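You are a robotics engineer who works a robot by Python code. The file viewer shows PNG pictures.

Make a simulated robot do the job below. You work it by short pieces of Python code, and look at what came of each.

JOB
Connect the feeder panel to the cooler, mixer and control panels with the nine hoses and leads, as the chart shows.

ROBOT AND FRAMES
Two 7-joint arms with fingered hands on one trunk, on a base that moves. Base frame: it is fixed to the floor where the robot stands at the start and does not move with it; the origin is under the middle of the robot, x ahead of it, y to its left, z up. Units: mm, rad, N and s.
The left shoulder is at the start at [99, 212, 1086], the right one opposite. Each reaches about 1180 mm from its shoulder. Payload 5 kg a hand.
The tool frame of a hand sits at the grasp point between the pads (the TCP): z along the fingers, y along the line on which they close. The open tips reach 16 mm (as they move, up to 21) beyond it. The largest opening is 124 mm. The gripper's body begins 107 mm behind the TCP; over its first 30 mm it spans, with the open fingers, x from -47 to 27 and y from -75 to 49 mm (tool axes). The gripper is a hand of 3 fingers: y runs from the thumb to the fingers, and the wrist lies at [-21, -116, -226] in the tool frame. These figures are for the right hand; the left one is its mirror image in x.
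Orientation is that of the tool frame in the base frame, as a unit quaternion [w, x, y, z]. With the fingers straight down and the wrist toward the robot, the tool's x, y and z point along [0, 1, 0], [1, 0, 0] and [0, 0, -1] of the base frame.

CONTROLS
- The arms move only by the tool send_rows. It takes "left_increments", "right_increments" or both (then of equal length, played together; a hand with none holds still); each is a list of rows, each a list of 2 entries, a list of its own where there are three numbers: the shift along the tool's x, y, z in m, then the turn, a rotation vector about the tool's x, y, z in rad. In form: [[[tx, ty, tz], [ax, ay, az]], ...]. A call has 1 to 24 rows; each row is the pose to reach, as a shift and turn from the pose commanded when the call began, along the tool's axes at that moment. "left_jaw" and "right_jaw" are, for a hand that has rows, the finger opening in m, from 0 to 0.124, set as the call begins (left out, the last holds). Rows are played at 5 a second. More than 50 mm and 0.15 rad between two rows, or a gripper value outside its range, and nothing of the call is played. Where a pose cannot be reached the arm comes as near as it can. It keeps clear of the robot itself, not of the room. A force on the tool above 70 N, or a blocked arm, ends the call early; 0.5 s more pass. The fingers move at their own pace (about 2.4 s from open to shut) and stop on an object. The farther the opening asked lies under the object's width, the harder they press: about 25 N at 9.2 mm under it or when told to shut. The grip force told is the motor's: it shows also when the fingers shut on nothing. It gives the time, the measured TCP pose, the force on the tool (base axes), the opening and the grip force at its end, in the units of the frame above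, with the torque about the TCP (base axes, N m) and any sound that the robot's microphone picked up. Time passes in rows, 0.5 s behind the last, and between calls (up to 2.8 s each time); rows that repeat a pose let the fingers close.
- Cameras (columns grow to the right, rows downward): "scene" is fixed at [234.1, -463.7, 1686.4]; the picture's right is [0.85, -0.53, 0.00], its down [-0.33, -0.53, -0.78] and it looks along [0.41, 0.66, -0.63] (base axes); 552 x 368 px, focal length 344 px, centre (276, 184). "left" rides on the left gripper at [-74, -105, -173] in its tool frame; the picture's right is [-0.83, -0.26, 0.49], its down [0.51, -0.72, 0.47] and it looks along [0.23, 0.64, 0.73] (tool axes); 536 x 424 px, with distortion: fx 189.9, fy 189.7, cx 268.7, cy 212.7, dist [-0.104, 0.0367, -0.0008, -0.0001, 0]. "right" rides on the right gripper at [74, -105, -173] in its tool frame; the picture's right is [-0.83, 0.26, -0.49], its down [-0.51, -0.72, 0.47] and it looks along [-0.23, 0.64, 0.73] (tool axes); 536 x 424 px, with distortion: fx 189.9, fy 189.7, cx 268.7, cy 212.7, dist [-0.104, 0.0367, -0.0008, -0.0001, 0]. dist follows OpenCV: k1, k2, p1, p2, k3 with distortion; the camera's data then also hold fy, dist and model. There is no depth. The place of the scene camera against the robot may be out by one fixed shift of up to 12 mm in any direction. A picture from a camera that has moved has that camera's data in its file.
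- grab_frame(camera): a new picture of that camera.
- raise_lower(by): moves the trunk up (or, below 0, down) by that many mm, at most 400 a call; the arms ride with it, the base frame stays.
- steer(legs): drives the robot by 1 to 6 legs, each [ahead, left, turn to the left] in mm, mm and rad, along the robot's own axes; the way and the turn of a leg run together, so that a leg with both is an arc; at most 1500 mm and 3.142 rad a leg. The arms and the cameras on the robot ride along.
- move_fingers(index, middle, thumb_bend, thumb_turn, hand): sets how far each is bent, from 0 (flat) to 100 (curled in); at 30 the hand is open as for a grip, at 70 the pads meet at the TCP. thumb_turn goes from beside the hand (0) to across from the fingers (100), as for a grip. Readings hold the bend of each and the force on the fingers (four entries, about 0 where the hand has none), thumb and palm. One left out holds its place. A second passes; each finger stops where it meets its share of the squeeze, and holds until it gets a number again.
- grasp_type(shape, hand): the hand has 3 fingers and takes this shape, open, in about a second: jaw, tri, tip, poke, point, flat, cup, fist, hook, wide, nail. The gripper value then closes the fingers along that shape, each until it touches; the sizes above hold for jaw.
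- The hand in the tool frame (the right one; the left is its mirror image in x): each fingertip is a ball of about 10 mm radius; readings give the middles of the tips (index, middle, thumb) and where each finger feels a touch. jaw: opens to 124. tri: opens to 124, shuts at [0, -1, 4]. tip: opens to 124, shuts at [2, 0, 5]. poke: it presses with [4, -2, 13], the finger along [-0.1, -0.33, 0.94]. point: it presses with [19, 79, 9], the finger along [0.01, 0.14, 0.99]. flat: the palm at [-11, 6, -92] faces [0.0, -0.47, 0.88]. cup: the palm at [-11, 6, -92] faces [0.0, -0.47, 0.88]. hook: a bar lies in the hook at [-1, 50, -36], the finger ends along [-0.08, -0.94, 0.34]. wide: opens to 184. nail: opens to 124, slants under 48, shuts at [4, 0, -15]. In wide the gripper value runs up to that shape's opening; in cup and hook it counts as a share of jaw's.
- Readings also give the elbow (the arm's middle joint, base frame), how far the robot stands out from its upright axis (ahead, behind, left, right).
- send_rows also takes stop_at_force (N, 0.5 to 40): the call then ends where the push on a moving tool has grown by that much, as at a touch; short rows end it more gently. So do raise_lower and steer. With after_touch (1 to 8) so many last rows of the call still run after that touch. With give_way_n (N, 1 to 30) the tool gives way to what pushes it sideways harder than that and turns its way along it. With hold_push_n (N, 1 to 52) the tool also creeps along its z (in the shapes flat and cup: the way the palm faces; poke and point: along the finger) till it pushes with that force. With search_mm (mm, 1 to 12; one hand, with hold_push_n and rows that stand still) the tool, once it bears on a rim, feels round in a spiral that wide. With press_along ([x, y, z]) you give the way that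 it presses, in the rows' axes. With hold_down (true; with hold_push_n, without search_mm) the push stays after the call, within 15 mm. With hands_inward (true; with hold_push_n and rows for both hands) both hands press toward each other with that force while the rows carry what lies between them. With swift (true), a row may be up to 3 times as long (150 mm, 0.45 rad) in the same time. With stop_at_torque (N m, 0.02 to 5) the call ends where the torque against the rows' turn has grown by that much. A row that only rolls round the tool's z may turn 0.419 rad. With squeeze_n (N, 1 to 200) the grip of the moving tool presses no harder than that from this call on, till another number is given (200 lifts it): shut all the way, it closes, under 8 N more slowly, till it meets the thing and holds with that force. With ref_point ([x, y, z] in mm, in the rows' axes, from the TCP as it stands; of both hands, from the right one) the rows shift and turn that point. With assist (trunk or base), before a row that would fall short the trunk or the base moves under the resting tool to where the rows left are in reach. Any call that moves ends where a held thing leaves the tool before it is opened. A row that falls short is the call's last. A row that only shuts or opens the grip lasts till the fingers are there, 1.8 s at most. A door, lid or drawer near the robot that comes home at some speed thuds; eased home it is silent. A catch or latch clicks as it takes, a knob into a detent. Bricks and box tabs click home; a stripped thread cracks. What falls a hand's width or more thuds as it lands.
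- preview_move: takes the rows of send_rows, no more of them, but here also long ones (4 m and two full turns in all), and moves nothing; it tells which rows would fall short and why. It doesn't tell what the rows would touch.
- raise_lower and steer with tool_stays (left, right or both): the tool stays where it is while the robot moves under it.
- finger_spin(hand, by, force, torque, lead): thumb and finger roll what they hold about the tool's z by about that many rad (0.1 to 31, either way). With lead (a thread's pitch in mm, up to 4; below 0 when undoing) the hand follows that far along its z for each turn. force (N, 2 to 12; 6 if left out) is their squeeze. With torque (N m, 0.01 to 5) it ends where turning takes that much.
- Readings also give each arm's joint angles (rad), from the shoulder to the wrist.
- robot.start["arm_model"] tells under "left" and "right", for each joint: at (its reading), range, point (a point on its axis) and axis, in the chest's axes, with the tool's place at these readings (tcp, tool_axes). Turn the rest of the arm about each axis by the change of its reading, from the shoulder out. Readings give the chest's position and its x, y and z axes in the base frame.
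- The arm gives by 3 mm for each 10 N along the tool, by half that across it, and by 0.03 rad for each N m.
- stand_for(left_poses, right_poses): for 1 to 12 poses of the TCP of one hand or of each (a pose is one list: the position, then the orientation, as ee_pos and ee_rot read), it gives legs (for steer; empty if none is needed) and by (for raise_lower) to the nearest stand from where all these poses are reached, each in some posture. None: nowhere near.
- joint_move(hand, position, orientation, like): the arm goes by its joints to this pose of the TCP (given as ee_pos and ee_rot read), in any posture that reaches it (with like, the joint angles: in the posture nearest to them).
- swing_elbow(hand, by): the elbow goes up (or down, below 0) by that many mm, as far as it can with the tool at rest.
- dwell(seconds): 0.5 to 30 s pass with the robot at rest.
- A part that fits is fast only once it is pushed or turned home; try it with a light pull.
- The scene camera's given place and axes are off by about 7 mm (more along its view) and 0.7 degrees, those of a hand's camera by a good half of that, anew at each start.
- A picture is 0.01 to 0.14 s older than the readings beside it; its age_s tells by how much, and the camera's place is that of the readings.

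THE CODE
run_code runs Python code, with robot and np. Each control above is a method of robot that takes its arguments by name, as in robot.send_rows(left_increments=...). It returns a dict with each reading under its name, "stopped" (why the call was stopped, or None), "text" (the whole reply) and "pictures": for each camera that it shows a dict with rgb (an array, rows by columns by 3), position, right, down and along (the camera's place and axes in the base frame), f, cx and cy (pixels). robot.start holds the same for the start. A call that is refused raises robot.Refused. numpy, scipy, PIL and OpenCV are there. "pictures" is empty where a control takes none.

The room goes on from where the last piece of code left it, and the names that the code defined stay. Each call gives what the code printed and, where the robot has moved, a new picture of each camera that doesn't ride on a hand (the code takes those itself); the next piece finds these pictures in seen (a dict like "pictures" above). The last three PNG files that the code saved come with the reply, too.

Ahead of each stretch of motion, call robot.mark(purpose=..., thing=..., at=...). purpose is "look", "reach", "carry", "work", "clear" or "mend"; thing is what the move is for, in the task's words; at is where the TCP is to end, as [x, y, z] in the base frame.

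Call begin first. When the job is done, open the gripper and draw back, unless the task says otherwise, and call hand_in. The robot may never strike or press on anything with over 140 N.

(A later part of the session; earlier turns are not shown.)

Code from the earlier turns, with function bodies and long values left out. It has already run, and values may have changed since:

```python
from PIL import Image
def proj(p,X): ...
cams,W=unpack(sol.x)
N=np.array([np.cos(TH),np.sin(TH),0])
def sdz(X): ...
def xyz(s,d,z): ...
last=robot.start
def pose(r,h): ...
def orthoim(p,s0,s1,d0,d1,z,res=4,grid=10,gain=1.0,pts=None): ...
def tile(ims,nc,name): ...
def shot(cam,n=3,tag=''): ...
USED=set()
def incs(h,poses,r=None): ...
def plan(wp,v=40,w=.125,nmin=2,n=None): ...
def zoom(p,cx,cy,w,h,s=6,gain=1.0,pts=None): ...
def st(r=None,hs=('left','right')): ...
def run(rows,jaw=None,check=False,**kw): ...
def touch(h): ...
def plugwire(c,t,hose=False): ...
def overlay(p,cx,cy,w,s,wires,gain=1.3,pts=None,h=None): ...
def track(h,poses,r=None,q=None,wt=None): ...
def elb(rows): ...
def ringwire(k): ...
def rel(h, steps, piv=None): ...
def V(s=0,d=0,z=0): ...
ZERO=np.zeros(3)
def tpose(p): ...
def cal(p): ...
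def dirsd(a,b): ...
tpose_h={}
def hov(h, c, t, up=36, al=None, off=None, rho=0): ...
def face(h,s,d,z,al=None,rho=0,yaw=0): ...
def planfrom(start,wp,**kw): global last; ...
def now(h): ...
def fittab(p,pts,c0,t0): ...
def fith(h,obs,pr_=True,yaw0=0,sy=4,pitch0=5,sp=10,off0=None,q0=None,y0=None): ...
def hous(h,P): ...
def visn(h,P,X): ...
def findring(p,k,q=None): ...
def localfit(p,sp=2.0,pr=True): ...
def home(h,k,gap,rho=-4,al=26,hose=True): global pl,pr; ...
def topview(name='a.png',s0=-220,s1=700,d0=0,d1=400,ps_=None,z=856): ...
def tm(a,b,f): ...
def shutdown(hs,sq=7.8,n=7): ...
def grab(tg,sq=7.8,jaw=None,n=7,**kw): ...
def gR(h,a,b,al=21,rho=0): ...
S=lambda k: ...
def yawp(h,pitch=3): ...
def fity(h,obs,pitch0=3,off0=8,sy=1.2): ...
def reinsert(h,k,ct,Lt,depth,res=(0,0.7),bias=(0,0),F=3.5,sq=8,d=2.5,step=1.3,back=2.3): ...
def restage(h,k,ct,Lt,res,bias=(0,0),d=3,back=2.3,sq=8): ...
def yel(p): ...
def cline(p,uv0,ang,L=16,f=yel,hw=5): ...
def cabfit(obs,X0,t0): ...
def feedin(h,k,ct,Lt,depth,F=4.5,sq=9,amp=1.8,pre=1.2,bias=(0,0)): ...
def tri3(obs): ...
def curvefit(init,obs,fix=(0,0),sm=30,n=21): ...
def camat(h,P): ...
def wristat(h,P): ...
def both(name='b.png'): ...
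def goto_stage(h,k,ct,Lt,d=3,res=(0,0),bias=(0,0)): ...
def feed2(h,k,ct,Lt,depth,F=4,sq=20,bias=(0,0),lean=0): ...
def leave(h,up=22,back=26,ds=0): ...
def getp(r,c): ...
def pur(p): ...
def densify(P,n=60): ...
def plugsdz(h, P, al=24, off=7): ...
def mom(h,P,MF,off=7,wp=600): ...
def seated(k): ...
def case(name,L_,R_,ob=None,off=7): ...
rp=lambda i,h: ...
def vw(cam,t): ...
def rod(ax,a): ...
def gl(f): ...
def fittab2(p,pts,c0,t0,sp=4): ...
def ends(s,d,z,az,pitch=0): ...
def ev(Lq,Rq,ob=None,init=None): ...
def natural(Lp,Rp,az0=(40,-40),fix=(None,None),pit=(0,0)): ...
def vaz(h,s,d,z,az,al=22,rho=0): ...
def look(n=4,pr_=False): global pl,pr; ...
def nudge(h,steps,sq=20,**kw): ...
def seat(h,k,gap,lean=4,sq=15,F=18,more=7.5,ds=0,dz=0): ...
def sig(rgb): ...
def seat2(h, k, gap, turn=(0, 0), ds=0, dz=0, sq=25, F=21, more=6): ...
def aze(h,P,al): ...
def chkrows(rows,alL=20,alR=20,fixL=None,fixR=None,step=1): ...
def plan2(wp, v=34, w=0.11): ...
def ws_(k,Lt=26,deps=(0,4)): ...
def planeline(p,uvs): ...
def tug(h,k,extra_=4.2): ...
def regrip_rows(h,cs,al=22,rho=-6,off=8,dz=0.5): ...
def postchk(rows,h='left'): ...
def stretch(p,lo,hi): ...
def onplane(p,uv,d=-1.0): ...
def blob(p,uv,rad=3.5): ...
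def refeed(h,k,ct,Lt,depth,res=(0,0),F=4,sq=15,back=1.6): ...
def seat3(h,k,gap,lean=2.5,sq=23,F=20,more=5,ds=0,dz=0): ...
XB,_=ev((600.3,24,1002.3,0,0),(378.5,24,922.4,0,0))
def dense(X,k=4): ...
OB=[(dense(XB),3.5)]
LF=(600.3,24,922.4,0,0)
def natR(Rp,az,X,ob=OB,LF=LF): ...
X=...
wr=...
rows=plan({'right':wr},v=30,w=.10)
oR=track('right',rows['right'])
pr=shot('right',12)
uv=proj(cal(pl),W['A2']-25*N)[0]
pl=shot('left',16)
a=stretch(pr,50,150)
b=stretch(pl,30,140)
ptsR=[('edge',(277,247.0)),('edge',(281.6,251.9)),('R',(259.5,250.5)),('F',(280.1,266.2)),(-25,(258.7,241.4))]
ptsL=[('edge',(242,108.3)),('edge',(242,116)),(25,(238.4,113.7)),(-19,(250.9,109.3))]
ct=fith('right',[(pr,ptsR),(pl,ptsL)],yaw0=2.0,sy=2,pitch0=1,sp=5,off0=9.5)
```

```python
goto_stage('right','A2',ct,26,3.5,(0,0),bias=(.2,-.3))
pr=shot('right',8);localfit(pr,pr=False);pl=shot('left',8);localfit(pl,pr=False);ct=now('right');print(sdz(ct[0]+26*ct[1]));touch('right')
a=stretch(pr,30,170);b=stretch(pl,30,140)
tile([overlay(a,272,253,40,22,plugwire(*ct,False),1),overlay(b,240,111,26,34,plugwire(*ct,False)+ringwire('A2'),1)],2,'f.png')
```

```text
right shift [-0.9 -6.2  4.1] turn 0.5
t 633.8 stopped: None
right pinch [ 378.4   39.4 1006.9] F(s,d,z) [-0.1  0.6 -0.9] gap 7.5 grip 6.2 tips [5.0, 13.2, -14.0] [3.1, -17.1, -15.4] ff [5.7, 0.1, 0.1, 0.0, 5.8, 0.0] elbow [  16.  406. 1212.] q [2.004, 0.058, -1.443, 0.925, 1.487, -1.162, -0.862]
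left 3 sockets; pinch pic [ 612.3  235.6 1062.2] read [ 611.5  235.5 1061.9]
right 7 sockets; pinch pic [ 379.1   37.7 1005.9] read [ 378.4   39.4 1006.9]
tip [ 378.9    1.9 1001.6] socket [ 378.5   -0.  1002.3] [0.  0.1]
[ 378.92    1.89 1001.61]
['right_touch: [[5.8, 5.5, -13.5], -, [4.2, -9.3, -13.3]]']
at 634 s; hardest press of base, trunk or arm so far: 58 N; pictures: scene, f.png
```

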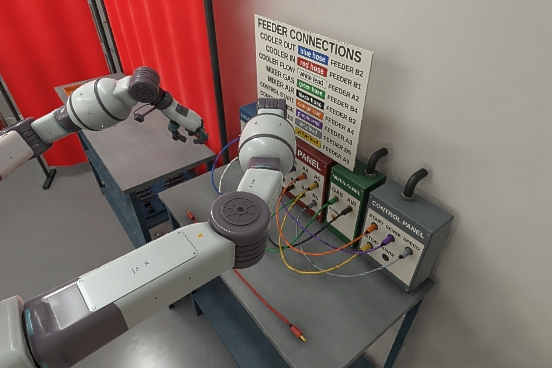

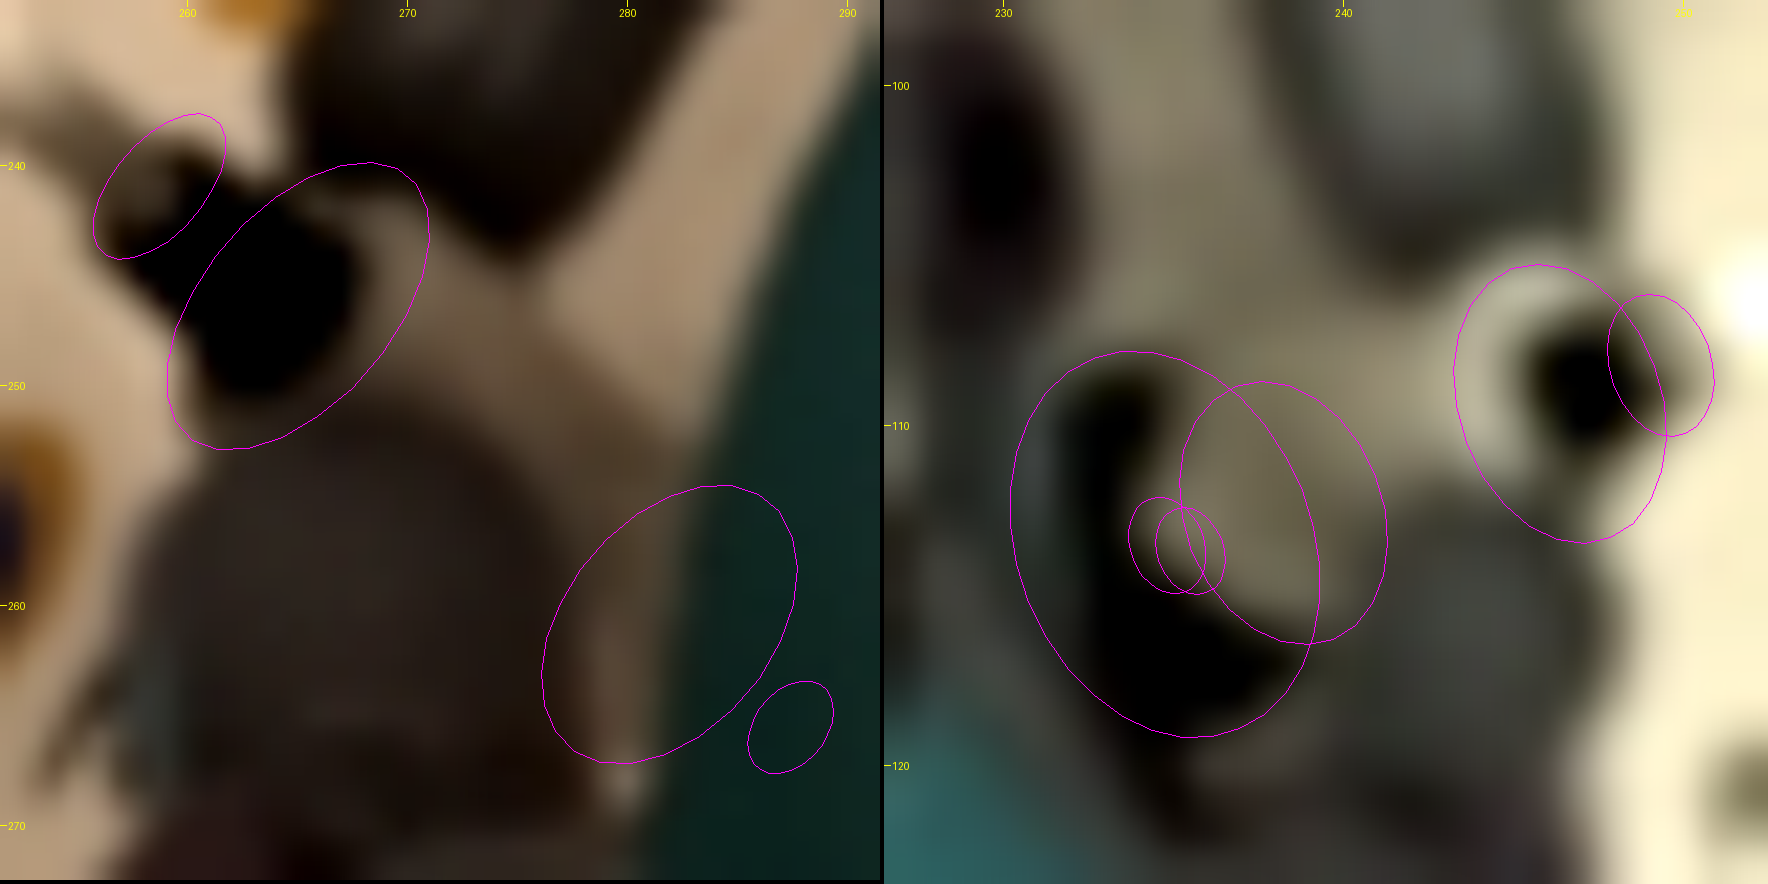

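```python
r=feed2('right','A2',ct,26,6.5,F=4,sq=17,bias=(.4,-.5))
pr=shot('right',6);localfit(pr,pr=False);pl=shot('left',6);localfit(pl,pr=False);ct=now('right');print(sdz(ct[0]+26*ct[1]))
a=stretch(pr,30,170);b=stretch(pl,30,140)
tile([overlay(a,272,253,40,22,plugwire(*ct,False),1),overlay(b,240,111,26,34,plugwire(*ct,False)+ringwire('A2'),1)],2,'f.png')
```

```text
tip [ 378.9    1.9 1001.6] shift [-0.1  0.   0.2]
housing [ 362.   24. 1189.]
>> stopped in row 6 (right hand): the force on the tool changed by as much as was asked; the commanded pose now lies on the row's line, as far along as the tool got
t 636.0 stopped: stopped in row 6 (right hand): the force on the tool changed by as much as was asked; the commanded pose now lies on the row's line, as far along as the tool got
right pinch [ 379.8   33.2 1006.1] F(s,d,z) [-0.3  1.6 -1.5] gap 8.3 grip 15.9 tips [6.2, 13.9, -13.9] [3.2, -15.6, -16.1] ff [12.8, 0.0, 0.0, 0.1, 12.7, 0.1] elbow [  23.  400. 1210.] q [2.004, 0.044, -1.436, 0.888, 1.489, -1.164, -0.887]
['right_touch: [[2.8, 5.9, -9.6], -, [2.4, -7.8, -12.0]]']
[[385.0, 29.5, 1000.0], [372.6, 30.1, 1006.1]]
left 3 sockets; pinch pic [ 612.2  235.7 1062.2] read [ 611.2  235.9 1062.2]
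right 7 sockets; pinch pic [ 380.    31.7 1005.7] read [ 379.8   33.2 1006.1]
tip if unslipped [ 378.7   -4.8 1001.6]
[ 378.72   -4.86 1001.63]
at 636 s; hardest press of base, trunk or arm so far: 58 N; pictures: scene, f.png
```

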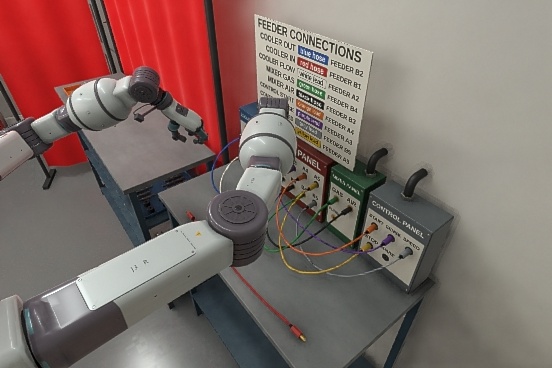

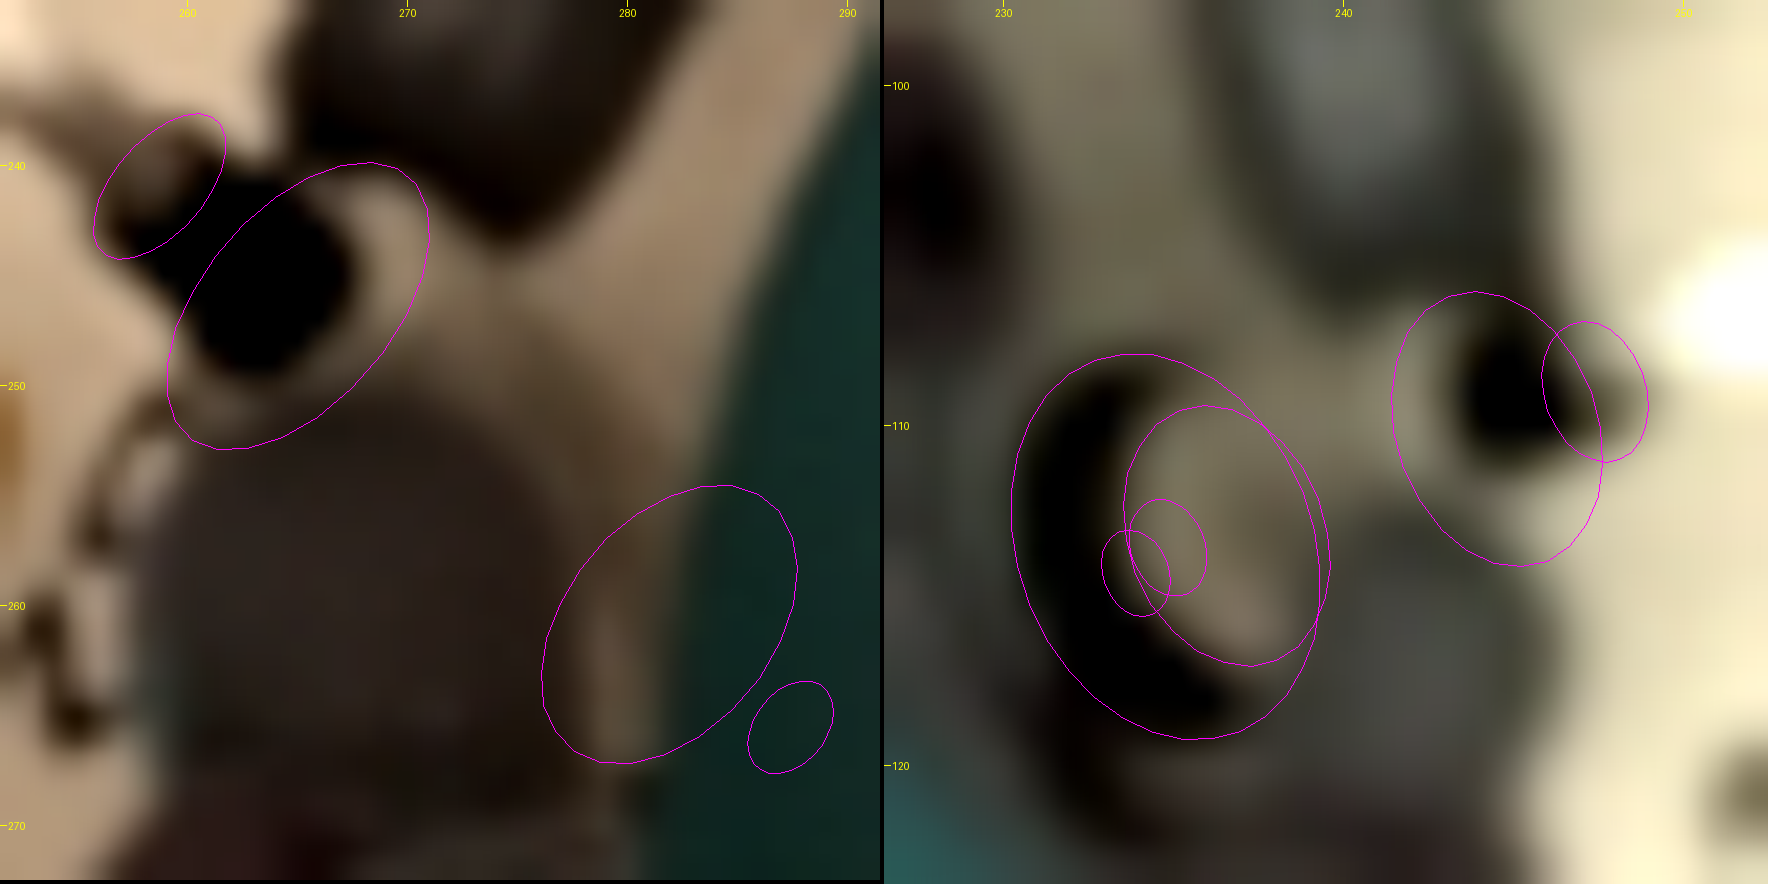

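```python
tpose_h['right']=tpose(pr)
ok=seat2('right','A2',6.8,turn=(0,0),ds=0,dz=-0.6,sq=23,F=19,more=5.5)
print(ok)
pr=shot('right',6);localfit(pr,pr=False);pl=shot('left',6);localfit(pl,pr=False);ct=now('right');print(sdz(ct[0]+26*ct[1]))
a=stretch(pr,30,170);b=stretch(pl,30,140)
tile([overlay(a,272,253,40,22,plugwire(*ct,False),1),overlay(b,240,111,26,34,plugwire(*ct,False)+ringwire('A2'),1)],2,'f.png')
```

```text
>> heard: snap
t 638.0 stopped: None
right pinch [ 381.2   24.6 1006.1] F(s,d,z) [-0.8 10.6 -0.3] gap 8.1 grip 23.7 tips [6.6, 13.5, -14.3] [4.3, -16.5, -16.8] ff [20.3, 0.0, 0.0, 0.0, 20.3, 0.1] elbow [  36.  400. 1212.] q [2.002, 0.017, -1.426, 0.826, 1.496, -1.166, -0.929]
['right_touch: [[2.1, 5.9, -10.1], -, [2.6, -8.8, -10.9]]']
[-0.09  0.01  0.  ] [[387.1, 19.5, 1000.2], [373.2, 20.4, 1004.8]]
True
[ 379.82  -13.63 1001.77]
at 638 s; hardest press of base, trunk or arm so far: 58 N; pictures: scene, f.png
```

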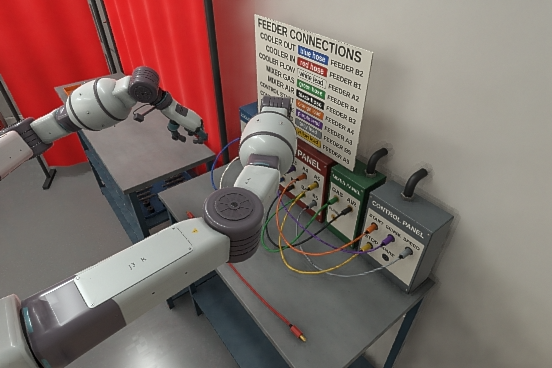

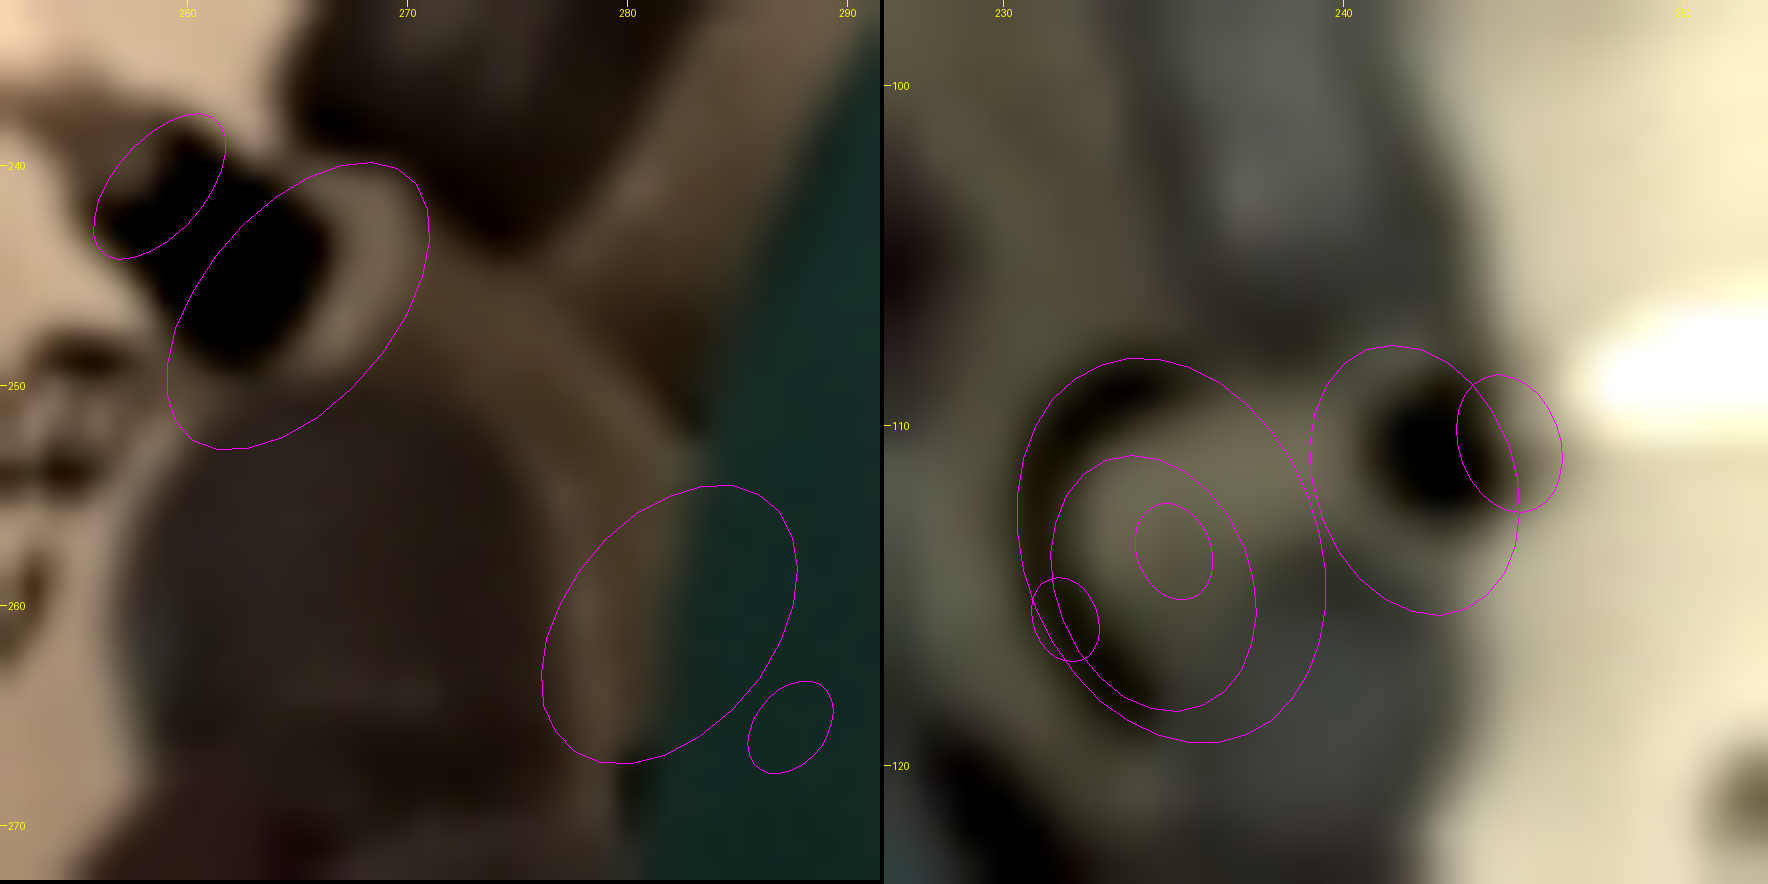

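```python
r=tug('right','A2');touch('right');USED.add('A2')
pl=shot('left',6);localfit(pl,pr=False);pr=shot('right',4);localfit(pr,pr=False);ps_=shot('scene',6)
a=orthoim(cal(pl),420,540,290,380,859.5,res=7,grid=10,gain=1.3)
b=orthoim(cal(pr),420,540,290,380,859.5,res=7,grid=10,gain=1.5)
c=orthoim(cal(ps_),-130,-10,270,360,859.5,res=7,grid=10,gain=1.3)
d=orthoim(cal(pl),100,660,0,400,859.5,res=1.5,grid=50,gain=1.3)
tile([a,b,c,d],2,'o.png')
```

```text
t 639.0 stopped: None
right pinch [ 377.6   24.4 1005.8] F(s,d,z) [ 0.3 -3.8  1.2] gap 7.1 grip 23.0 tips [4.4, 13.3, -13.4] [1.6, -16.7, -15.3] ff [18.8, 0.0, 0.0, 0.0, 18.2, 0.1] elbow [  30.  402. 1211.] q [2.0, 0.031, -1.426, 0.857, 1.487, -1.166, -0.906]
['right_touch: [[2.2, 7.2, -9.3], -, [0.8, -7.9, -10.5]]']
at 639 s; hardest press of base, trunk or arm so far: 58 N; pictures: scene, o.png
```

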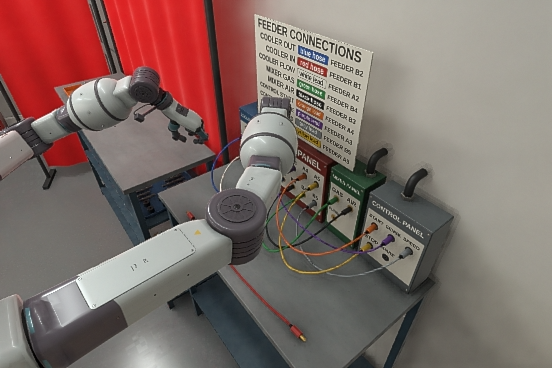

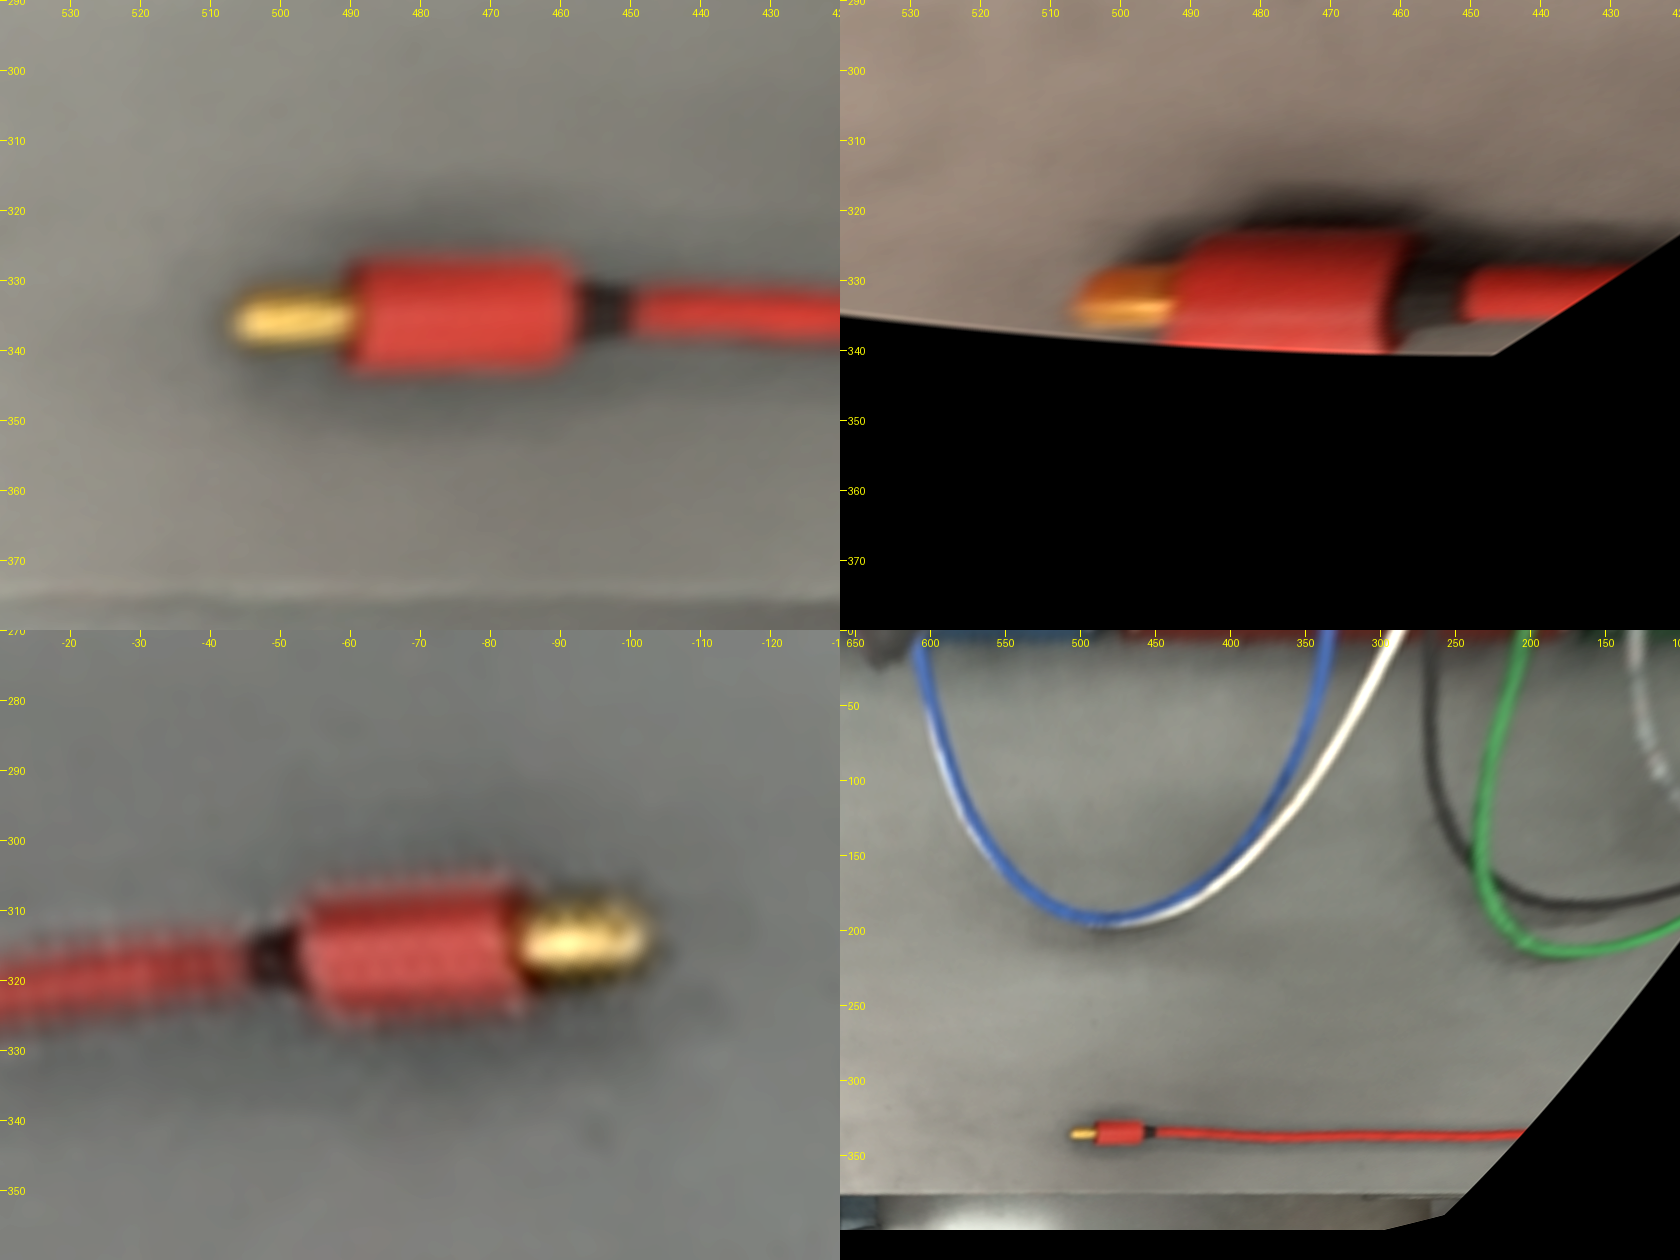

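```python
FIL=3;HL_=14.65
SPH=np.array([[0,0,-35,52],[0,-5,-90,55],[-10,-50,-155,55],[-21,-116,-226,62],[74,-105,-173,35]])
def spheres(h,P,J):
    m=np.array([1 if h=='right' else -1,1,1]);C=[P[0]+P[1]@(q[:3]*m) for q in SPH];r_=list(SPH[:,3])
    for f in np.linspace(0,1,5): C.append(J[3]*(1-f)+J[5]*f);r_.append(70)
    return np.array(C),np.array(r_)
def gap2(rows):
    o={h:track(h,rows[h]) for h in rows};g=[]
    for i in range(len(rows['left'])):
        (A,ra),(B,rb)=[spheres(h,rows[h][i],o[h][i][1]) for h in ('left','right')]
        g.append((np.linalg.norm(A[:,None]-B[None],axis=2)-ra[:,None]-rb[None]).min())
    print('gap between arms',np.round(g).astype(int).tolist())
cL=xyz(475,334.5,859.5);tL=dirsd(1,.02)
lv=rel('right',[(V(0,-.6,0),ZERO),(V(0.5,0.5,1.5),ZERO),(V(2,7,11),ZERO),(V(4,23,30),ZERO)])
wr=[vaz('right',352,110,1075,-12,20,-10),vaz('right',215,200,1085,-40,20,-2)]
rr=lv+planfrom({'right':lv[-1]},{'right':wr})['right']
wl=[vaz('left',570,295,1030,68,20,-3),vaz('left',495,330,950,86,20,3),hov('left',cL,tL,24,20,7.8,4)]
ll=[pose(last,'left')]*3+plan({'left':wl},n=len(rr)-3)['left']
rows={'left':ll,'right':rr};elb(rows);gap2(rows)
print(max(np.linalg.norm(ll[i+1][0]-ll[i][0]) for i in range(len(ll)-1)))
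print(robot.preview_move(left_increments=incs('left',rows['left'][:24]),right_increments=incs('right',rows['right'][:24]))['text'][:500])
```

```text
left 12 rows; elbow min z [794. 677. 996.] end [794. 677. 996.] margin 0.20
right 12 rows; elbow min z [  30.  403. 1210.] end [-243.  472. 1241.] margin 0.43
gap between arms [177, 176, 168, 154, 152, 150, 152, 157, 163, 154, 155, 157]
40.63784152169044
every row is in reach
left fingertips at the last pose, as now bent (base frame): [[455.0, 433.0, 885.0], [427.0, 431.0, 930.0], [412.0, 428.0, 885.0]]
right fingertips at the last pose, as now bent (base frame): [[598.0, 206.0, 1084.0], [588.0, 196.0, 1144.0], [584.0, 181.0, 1088.0]]
at 639 s; hardest press of base, trunk or arm so far: 58 N; pictures: scene
```

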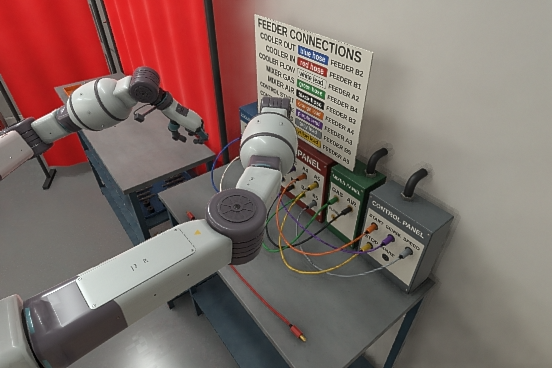

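```python
wr=[vaz('right',356,110,1072,-12,20,-10),vaz('right',245,215,1075,-45,20,-2)]
rr=lv+planfrom({'right':lv[-1]},{'right':wr},n=10)['right']
ll=[pose(last,'left')]*2+plan({'left':wl},n=len(rr)-2)['left']
rows={'left':ll,'right':rr};elb(rows);gap2(rows)
robot.mark(purpose='reach',thing='red hose, left plug (right hand lets go at A2)',at=list(rows['left'][-1][0].round(1)))
r=run(rows,jaw={'left':22,'right':21});st();look(3)
pl=shot('left',8);localfit(pl,pr=True)
uv=proj(cal(pl),cL)[0];print(uv)
tile([overlay(pl,272,250,50,18,plugwire(cL,tL,True),1.3),zoom(pl,272,250,50,50,18,1.3)],2,'f.png')
Image.fromarray(np.hstack([pl['rgb'],pr['rgb']]).astype(np.uint8)).resize((1930,763),Image.LANCZOS).save('b.png')
```

```text
left 14 rows; elbow min z [794. 678. 995.] end [794. 678. 995.] margin 0.20
right 14 rows; elbow min z [  30.  403. 1210.] end [-217.  457. 1241.] margin 0.43
gap between arms [177, 176, 169, 154, 153, 149, 145, 143, 143, 139, 124, 115, 113, 113]
t 643.2 stopped: None
left pinch [467.5 332.7 884.3] F(s,d,z) [-0.1  0.4 -0.8] gap 22.6 grip 0.0 tips [-4.7, 21.7, -14.1] [-3.5, -22.1, -15.6] ff [0.1, 0.0, 0.0, 0.0, 0.1, 0.1] elbow [790. 676. 993.] q [1.119, 0.915, -0.878, 2.293, 0.298, -1.717, 0.869]
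right pinch [ 247.9  215.7 1076.3] F(s,d,z) [ 0.9 -1.4  0.8] gap 22.3 grip 0.0 tips [4.4, 19.9, -15.6] [2.4, -22.3, -15.6] ff [0.0, 0.0, 0.1, 0.0, 0.0, 0.0] elbow [-218.  457. 1234.] q [2.056, 0.559, -1.456, 1.904, 1.023, -1.314, 0.487]
left 7 sockets; pinch pic [468.3 333.3 885.6] read [467.5 332.7 884.3]
right 7 sockets; pinch pic [ 245.4  214.2 1075.7] read [ 247.9  215.7 1076.3]
left dv [ 0.07  0.5  -0.76 -0.13 -0.06 -0.06] cost 0.5 {'IN': (1.0, [-0.1, -0.0]), 'HEAT': (1.0, [0.1, 0.0]), 'A1': (1.0, [-0.0, -0.0]), 'B1': (1.0, [0.0, 0.0]), 'A3': (np.float64(0.5), [-0.1, 0.1]), 'B3': (np.float64(0.8), [0.1, 0.0]), 'B4': (np.float64(0.6), [-0.0, -0.1])}
[272.31 253.87]
at 643 s; hardest press of base, trunk or arm so far: 58 N; pictures: scene, f.png, b.png
```

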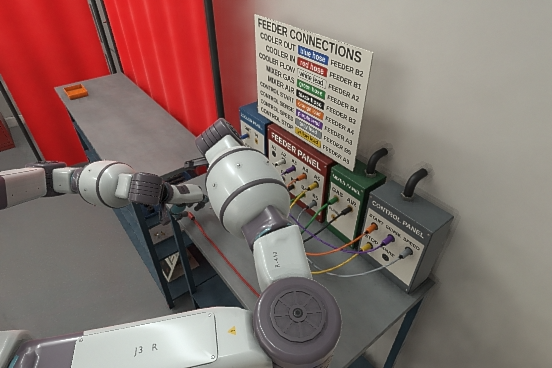

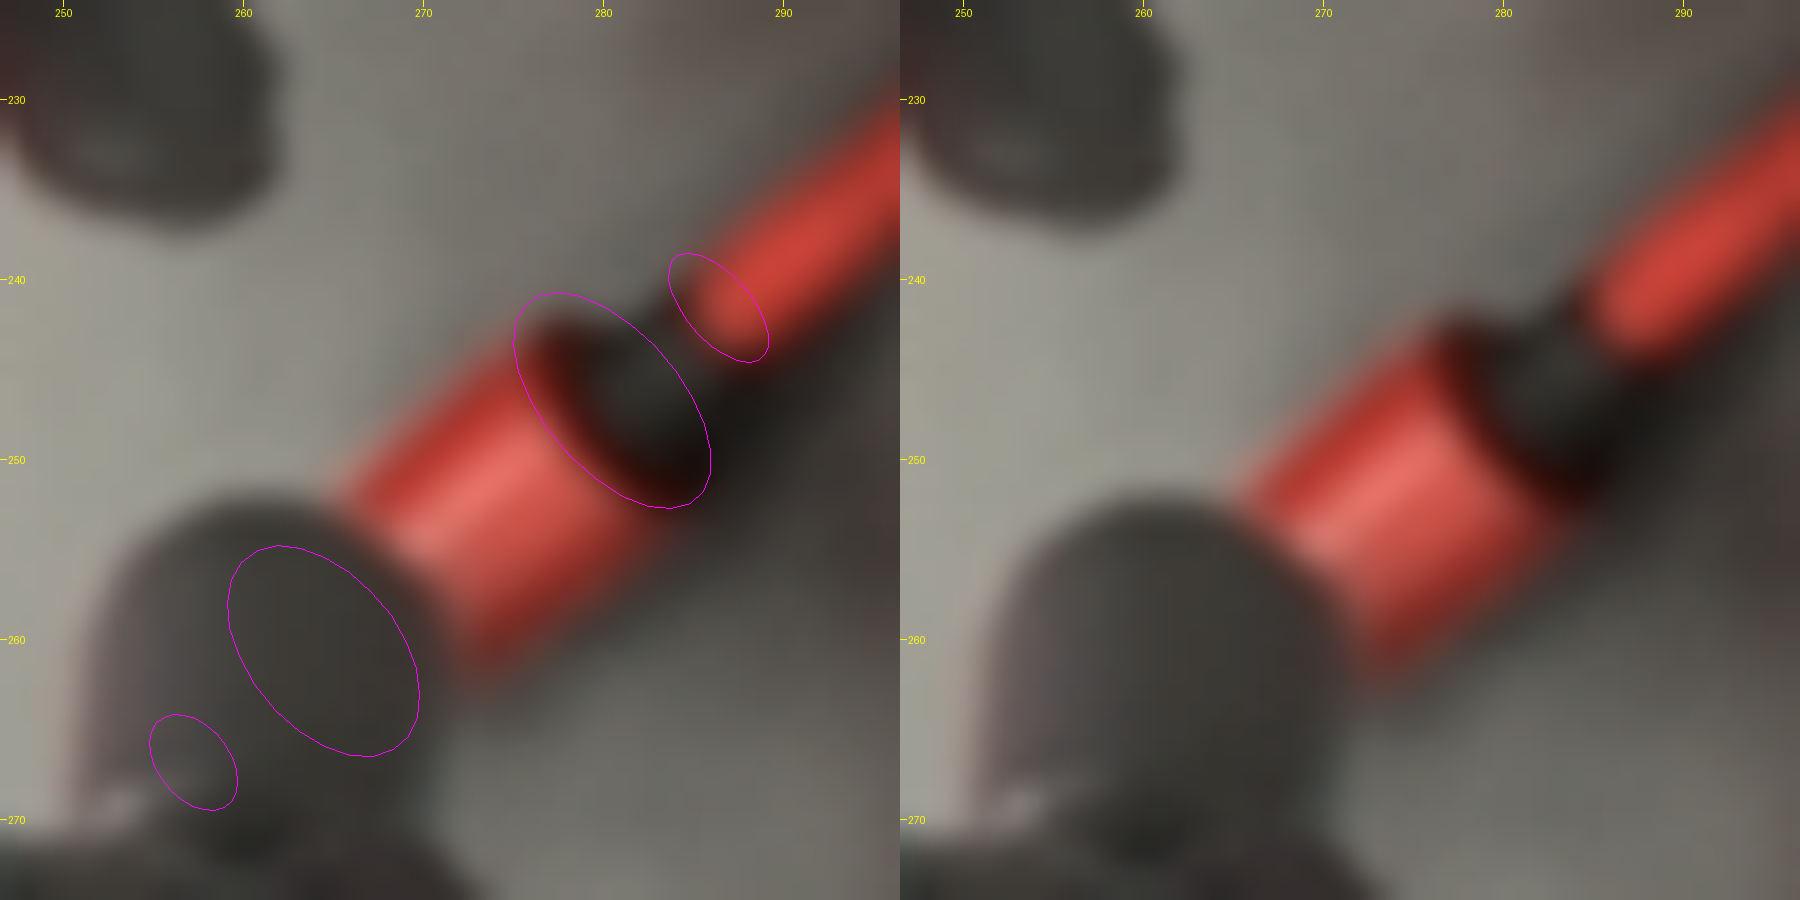

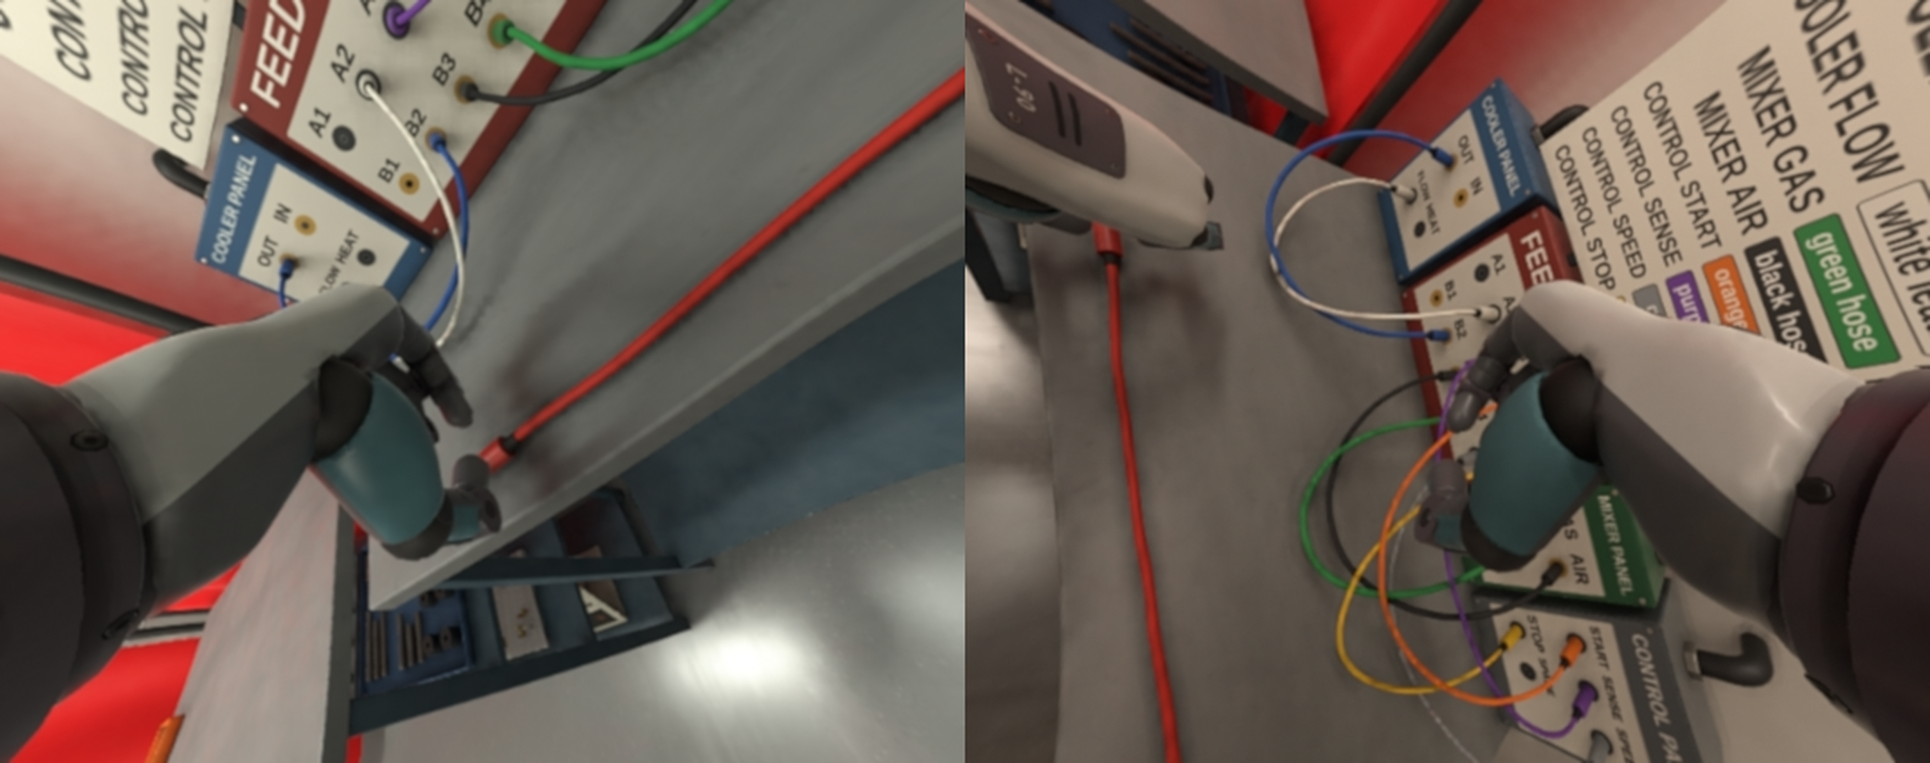

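```python
pts=[('edge',(265.9,251.2)),('edge',(274.8,243.1)),('edge',(275.4,261.7)),('edge',(283.7,253.9)),('R',(278.2,241.7)),(-25,(286.9,242.0)),('axis',(293.7,236.3))]
cL2,tL2=fittab(pl,pts,cL,tL)
assert np.linalg.norm(cL2-cL)<4 and tL2@tL>.995
robot.mark(purpose='reach',thing='red hose, left plug',at=list(hov('left',cL2,tL2,0,20,7.8,4)[0].round(1)))
ok=grab({'left':(cL2,tL2)},off=7.8)
pl=shot('left',8);localfit(pl,pr=False)
tile([overlay(pl,257,248,44,18,plugwire(cL2,tL2,True),1.5),zoom(pl,257,248,44,44,18,1.5)],2,'f.png')
```

```text
table fit centre [473.95 335.4  859.5 ] dir(s,d) 0.999703255398025 0.024359826489352473 cost 2.9 [ 0.1  0.1  1.3 -0.7  1.5  0.8 -0.8  0.5 -0.1  0.   0. ]
left shift [-1.8  0.2  0. ] turn 0.5
>> stopped in row 6 (left hand): the force on the tool changed by as much as was asked; the commanded pose now lies on the row's line, as far along as the tool got
t 645.1 stopped: stopped in row 6 (left hand): the force on the tool changed by as much as was asked; the commanded pose now lies on the row's line, as far along as the tool got
left pinch [465.7 333.6 862.8] F(s,d,z) [-0.5  1.2  0.4] gap 23.0 grip 0.0 tips [-4.7, 21.7, -14.1] [-3.1, -21.0, -15.5] ff [0.1, 0.1, 0.1, 0.0, 0.4, 0.1] elbow [789. 684. 984.] q [1.087, 0.904, -0.894, 2.269, 0.257, -1.693, 0.883]
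t 647.0 stopped: None
left pinch [463.7 334.1 862.5] F(s,d,z) [-0.2 -1.5  2.9] gap 11.5 grip 7.6 tips [-5.4, 13.3, -15.1] [-3.4, -16.9, -17.1] ff [7.7, 0.0, 0.0, 0.0, 5.2, 0.1] elbow [791. 683. 985.] q [1.084, 0.904, -0.894, 2.269, 0.253, -1.689, 0.885]
['left_touch: [[-6.3, 7.1, -10.6], -, [-3.8, -7.9, -16.1]]']
at 647 s; hardest press of base, trunk or arm so far: 58 N; pictures: scene, f.png
```

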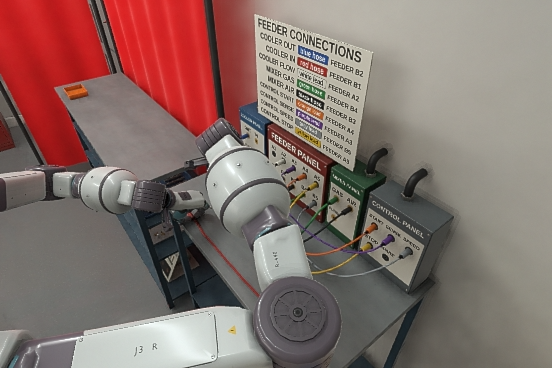

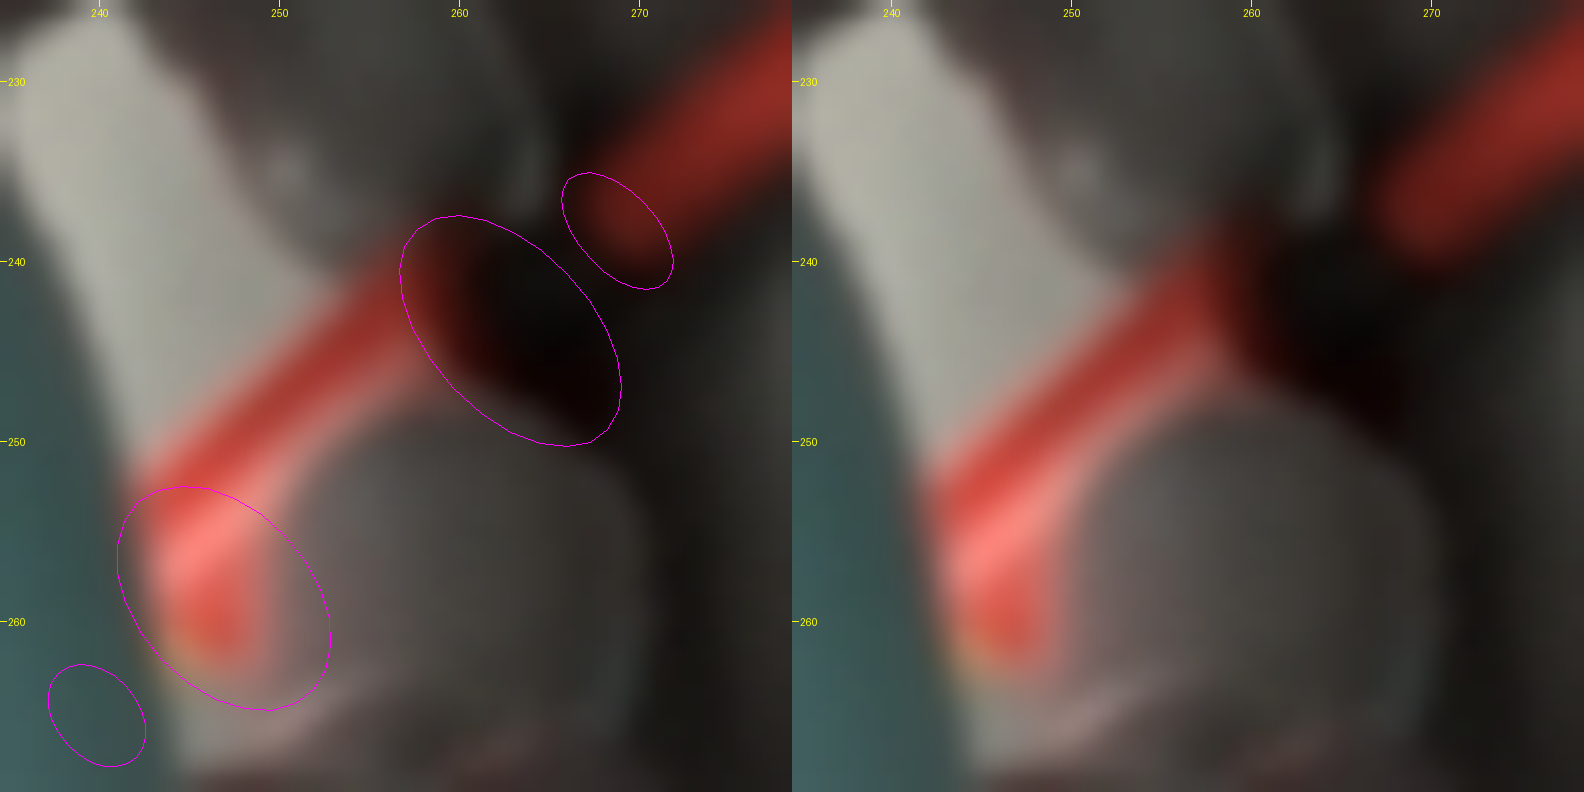

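```python
XW=X.copy() if False else ev(LF,(378.5,24,1002,0,0),ob=OB,init=X)[0]
OB2=[(dense(XB),3.5),(dense(XW),2.5)]
def nat2(Lp,Rp,az,X,fix=(None,None),ob=OB2):
    az=np.array([fix[i] if fix[i] is not None else az[i] for i in (0,1)],float);idx=[i for i in (0,1) if fix[i] is None]
    for it in range(4):
        X,o=ev((*Lp,az[0],0),(*Rp,az[1],0),ob=ob,init=X);e=o[[1,3]][idx]
        if not idx or np.abs(e).max()<1.5: break
        J=[]
        for i in idx:
            a=az.copy();a[i]+=3;J.append((ev((*Lp,a[0],0),(*Rp,a[1],0),ob=ob,init=X)[1][[1,3]][idx]-e)/3)
        az[idx]-=np.clip(np.linalg.solve(np.array(J).T,e),-15,15)
    D=dense(X)
    print(Lp,Rp,'az',az.round(),'moments',o.round(),'low',X[X[:,2].argmin()].round(),'far',X[X[:,1].argmax()].round(),'gaps',[int(np.linalg.norm(D[:,None]-q[0][None],axis=2).min()) for q in OB2]);return az,X
XR=None;az=(75,-75)
for Lp,Rp in [((822,300,922),(333,311,896)),((792,265,975),(385,255,975)),((757,207,1005),(432,165,1002)),((738,172,1005),(440,95,958)),((730,160,1000),(434.5,52,926))]:
    az,XR=nat2(Lp,Rp,az,XR)
az,XR=nat2((730,160,1000),(434.5,52,926),az,XR,fix=(None,0))
az,XR=nat2((730,160,1000),(434.5,24,922),az,XR,fix=(None,0))
for Lp in [(660,150,1045),(590,120,1045),(555,75,1015),(544.3,52,1005),(544.3,24,1002)]:
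    az,XR=nat2(Lp,(434.5,24,922),az,XR,fix=(None,0))
az,XR=nat2((544.3,52,1005),(434.5,24,922),az,XR,fix=(0,0));az,XR=nat2((544.3,24,1002),(434.5,24,922),az,XR,fix=(0,0))
```

```text
(822, 300, 922) (333, 311, 896) az [ 63. -67.] moments [-26.   0. -22.  -0.] low [562. 374. 854.] far [582. 374. 855.] gaps [147, 139]
(792, 265, 975) (385, 255, 975) az [ 36. -37.] moments [-25.   1. -25.   1.] low [586. 396. 916.] far [586. 396. 916.] gaps [123, 91]
(757, 207, 1005) (432, 165, 1002) az [ 25. -11.] moments [-26.   0. -25.  -0.] low [574. 353. 940.] far [593. 354. 941.] gaps [107, 64]
(738, 172, 1005) (440, 95, 958) az [25. -5.] moments [-27.   0. -24.  -0.] low [523. 288. 913.] far [597. 308. 927.] gaps [43, 33]
(730, 160, 1000) (434.5, 52, 926) az [31. -4.] moments [-27.  -0. -21.  -0.] low [496. 239. 894.] far [597. 280. 924.] gaps [8, 5]
(730, 160, 1000) (434.5, 52, 926) az [31.  0.] moments [-27.   1. -20.  -4.] low [493. 239. 895.] far [577. 279. 917.] gaps [11, 5]
(730, 160, 1000) (434.5, 24, 922) az [39.  0.] moments [-27.  -0. -19.  -0.] low [483. 216. 895.] far [581. 264. 927.] gaps [6, 6]
(660, 150, 1045) (434.5, 24, 922) az [27.  0.] moments [-31.  -0. -26.   6.] low [455. 203. 892.] far [547. 272. 949.] gaps [6, 4]
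(590, 120, 1045) (434.5, 24, 922) az [-1.  0.] moments [-28.   0. -32.   3.] low [460. 200. 880.] far [535. 268. 925.] gaps [6, 11]
(555, 75, 1015) (434.5, 24, 922) az [-24.   0.] moments [-23.  -0. -35.   4.] low [480. 209. 869.] far [544. 241. 893.] gaps [19, 16]
(544.3, 52, 1005) (434.5, 24, 922) az [-33.   0.] moments [-22.  -0. -35.   3.] low [489. 203. 867.] far [542. 224. 879.] gaps [9, 15]
(544.3, 24, 1002) (434.5, 24, 922) az [-37.   0.] moments [-23.  -1. -33.   0.] low [503. 196. 870.] far [540. 207. 875.] gaps [6, 9]
(544.3, 52, 1005) (434.5, 24, 922) az [0. 0.] moments [-14. -20. -39.  16.] low [458. 213. 868.] far [518. 244. 902.] gaps [16, 22]
(544.3, 24, 1002) (434.5, 24, 922) az [0. 0.] moments [-13. -25. -36.  15.] low [456. 196. 873.] far [518. 231. 895.] gaps [13, 12]
at 647 s; hardest press of base, trunk or arm so far: 58 N; pictures: none, as the robot has not moved
```

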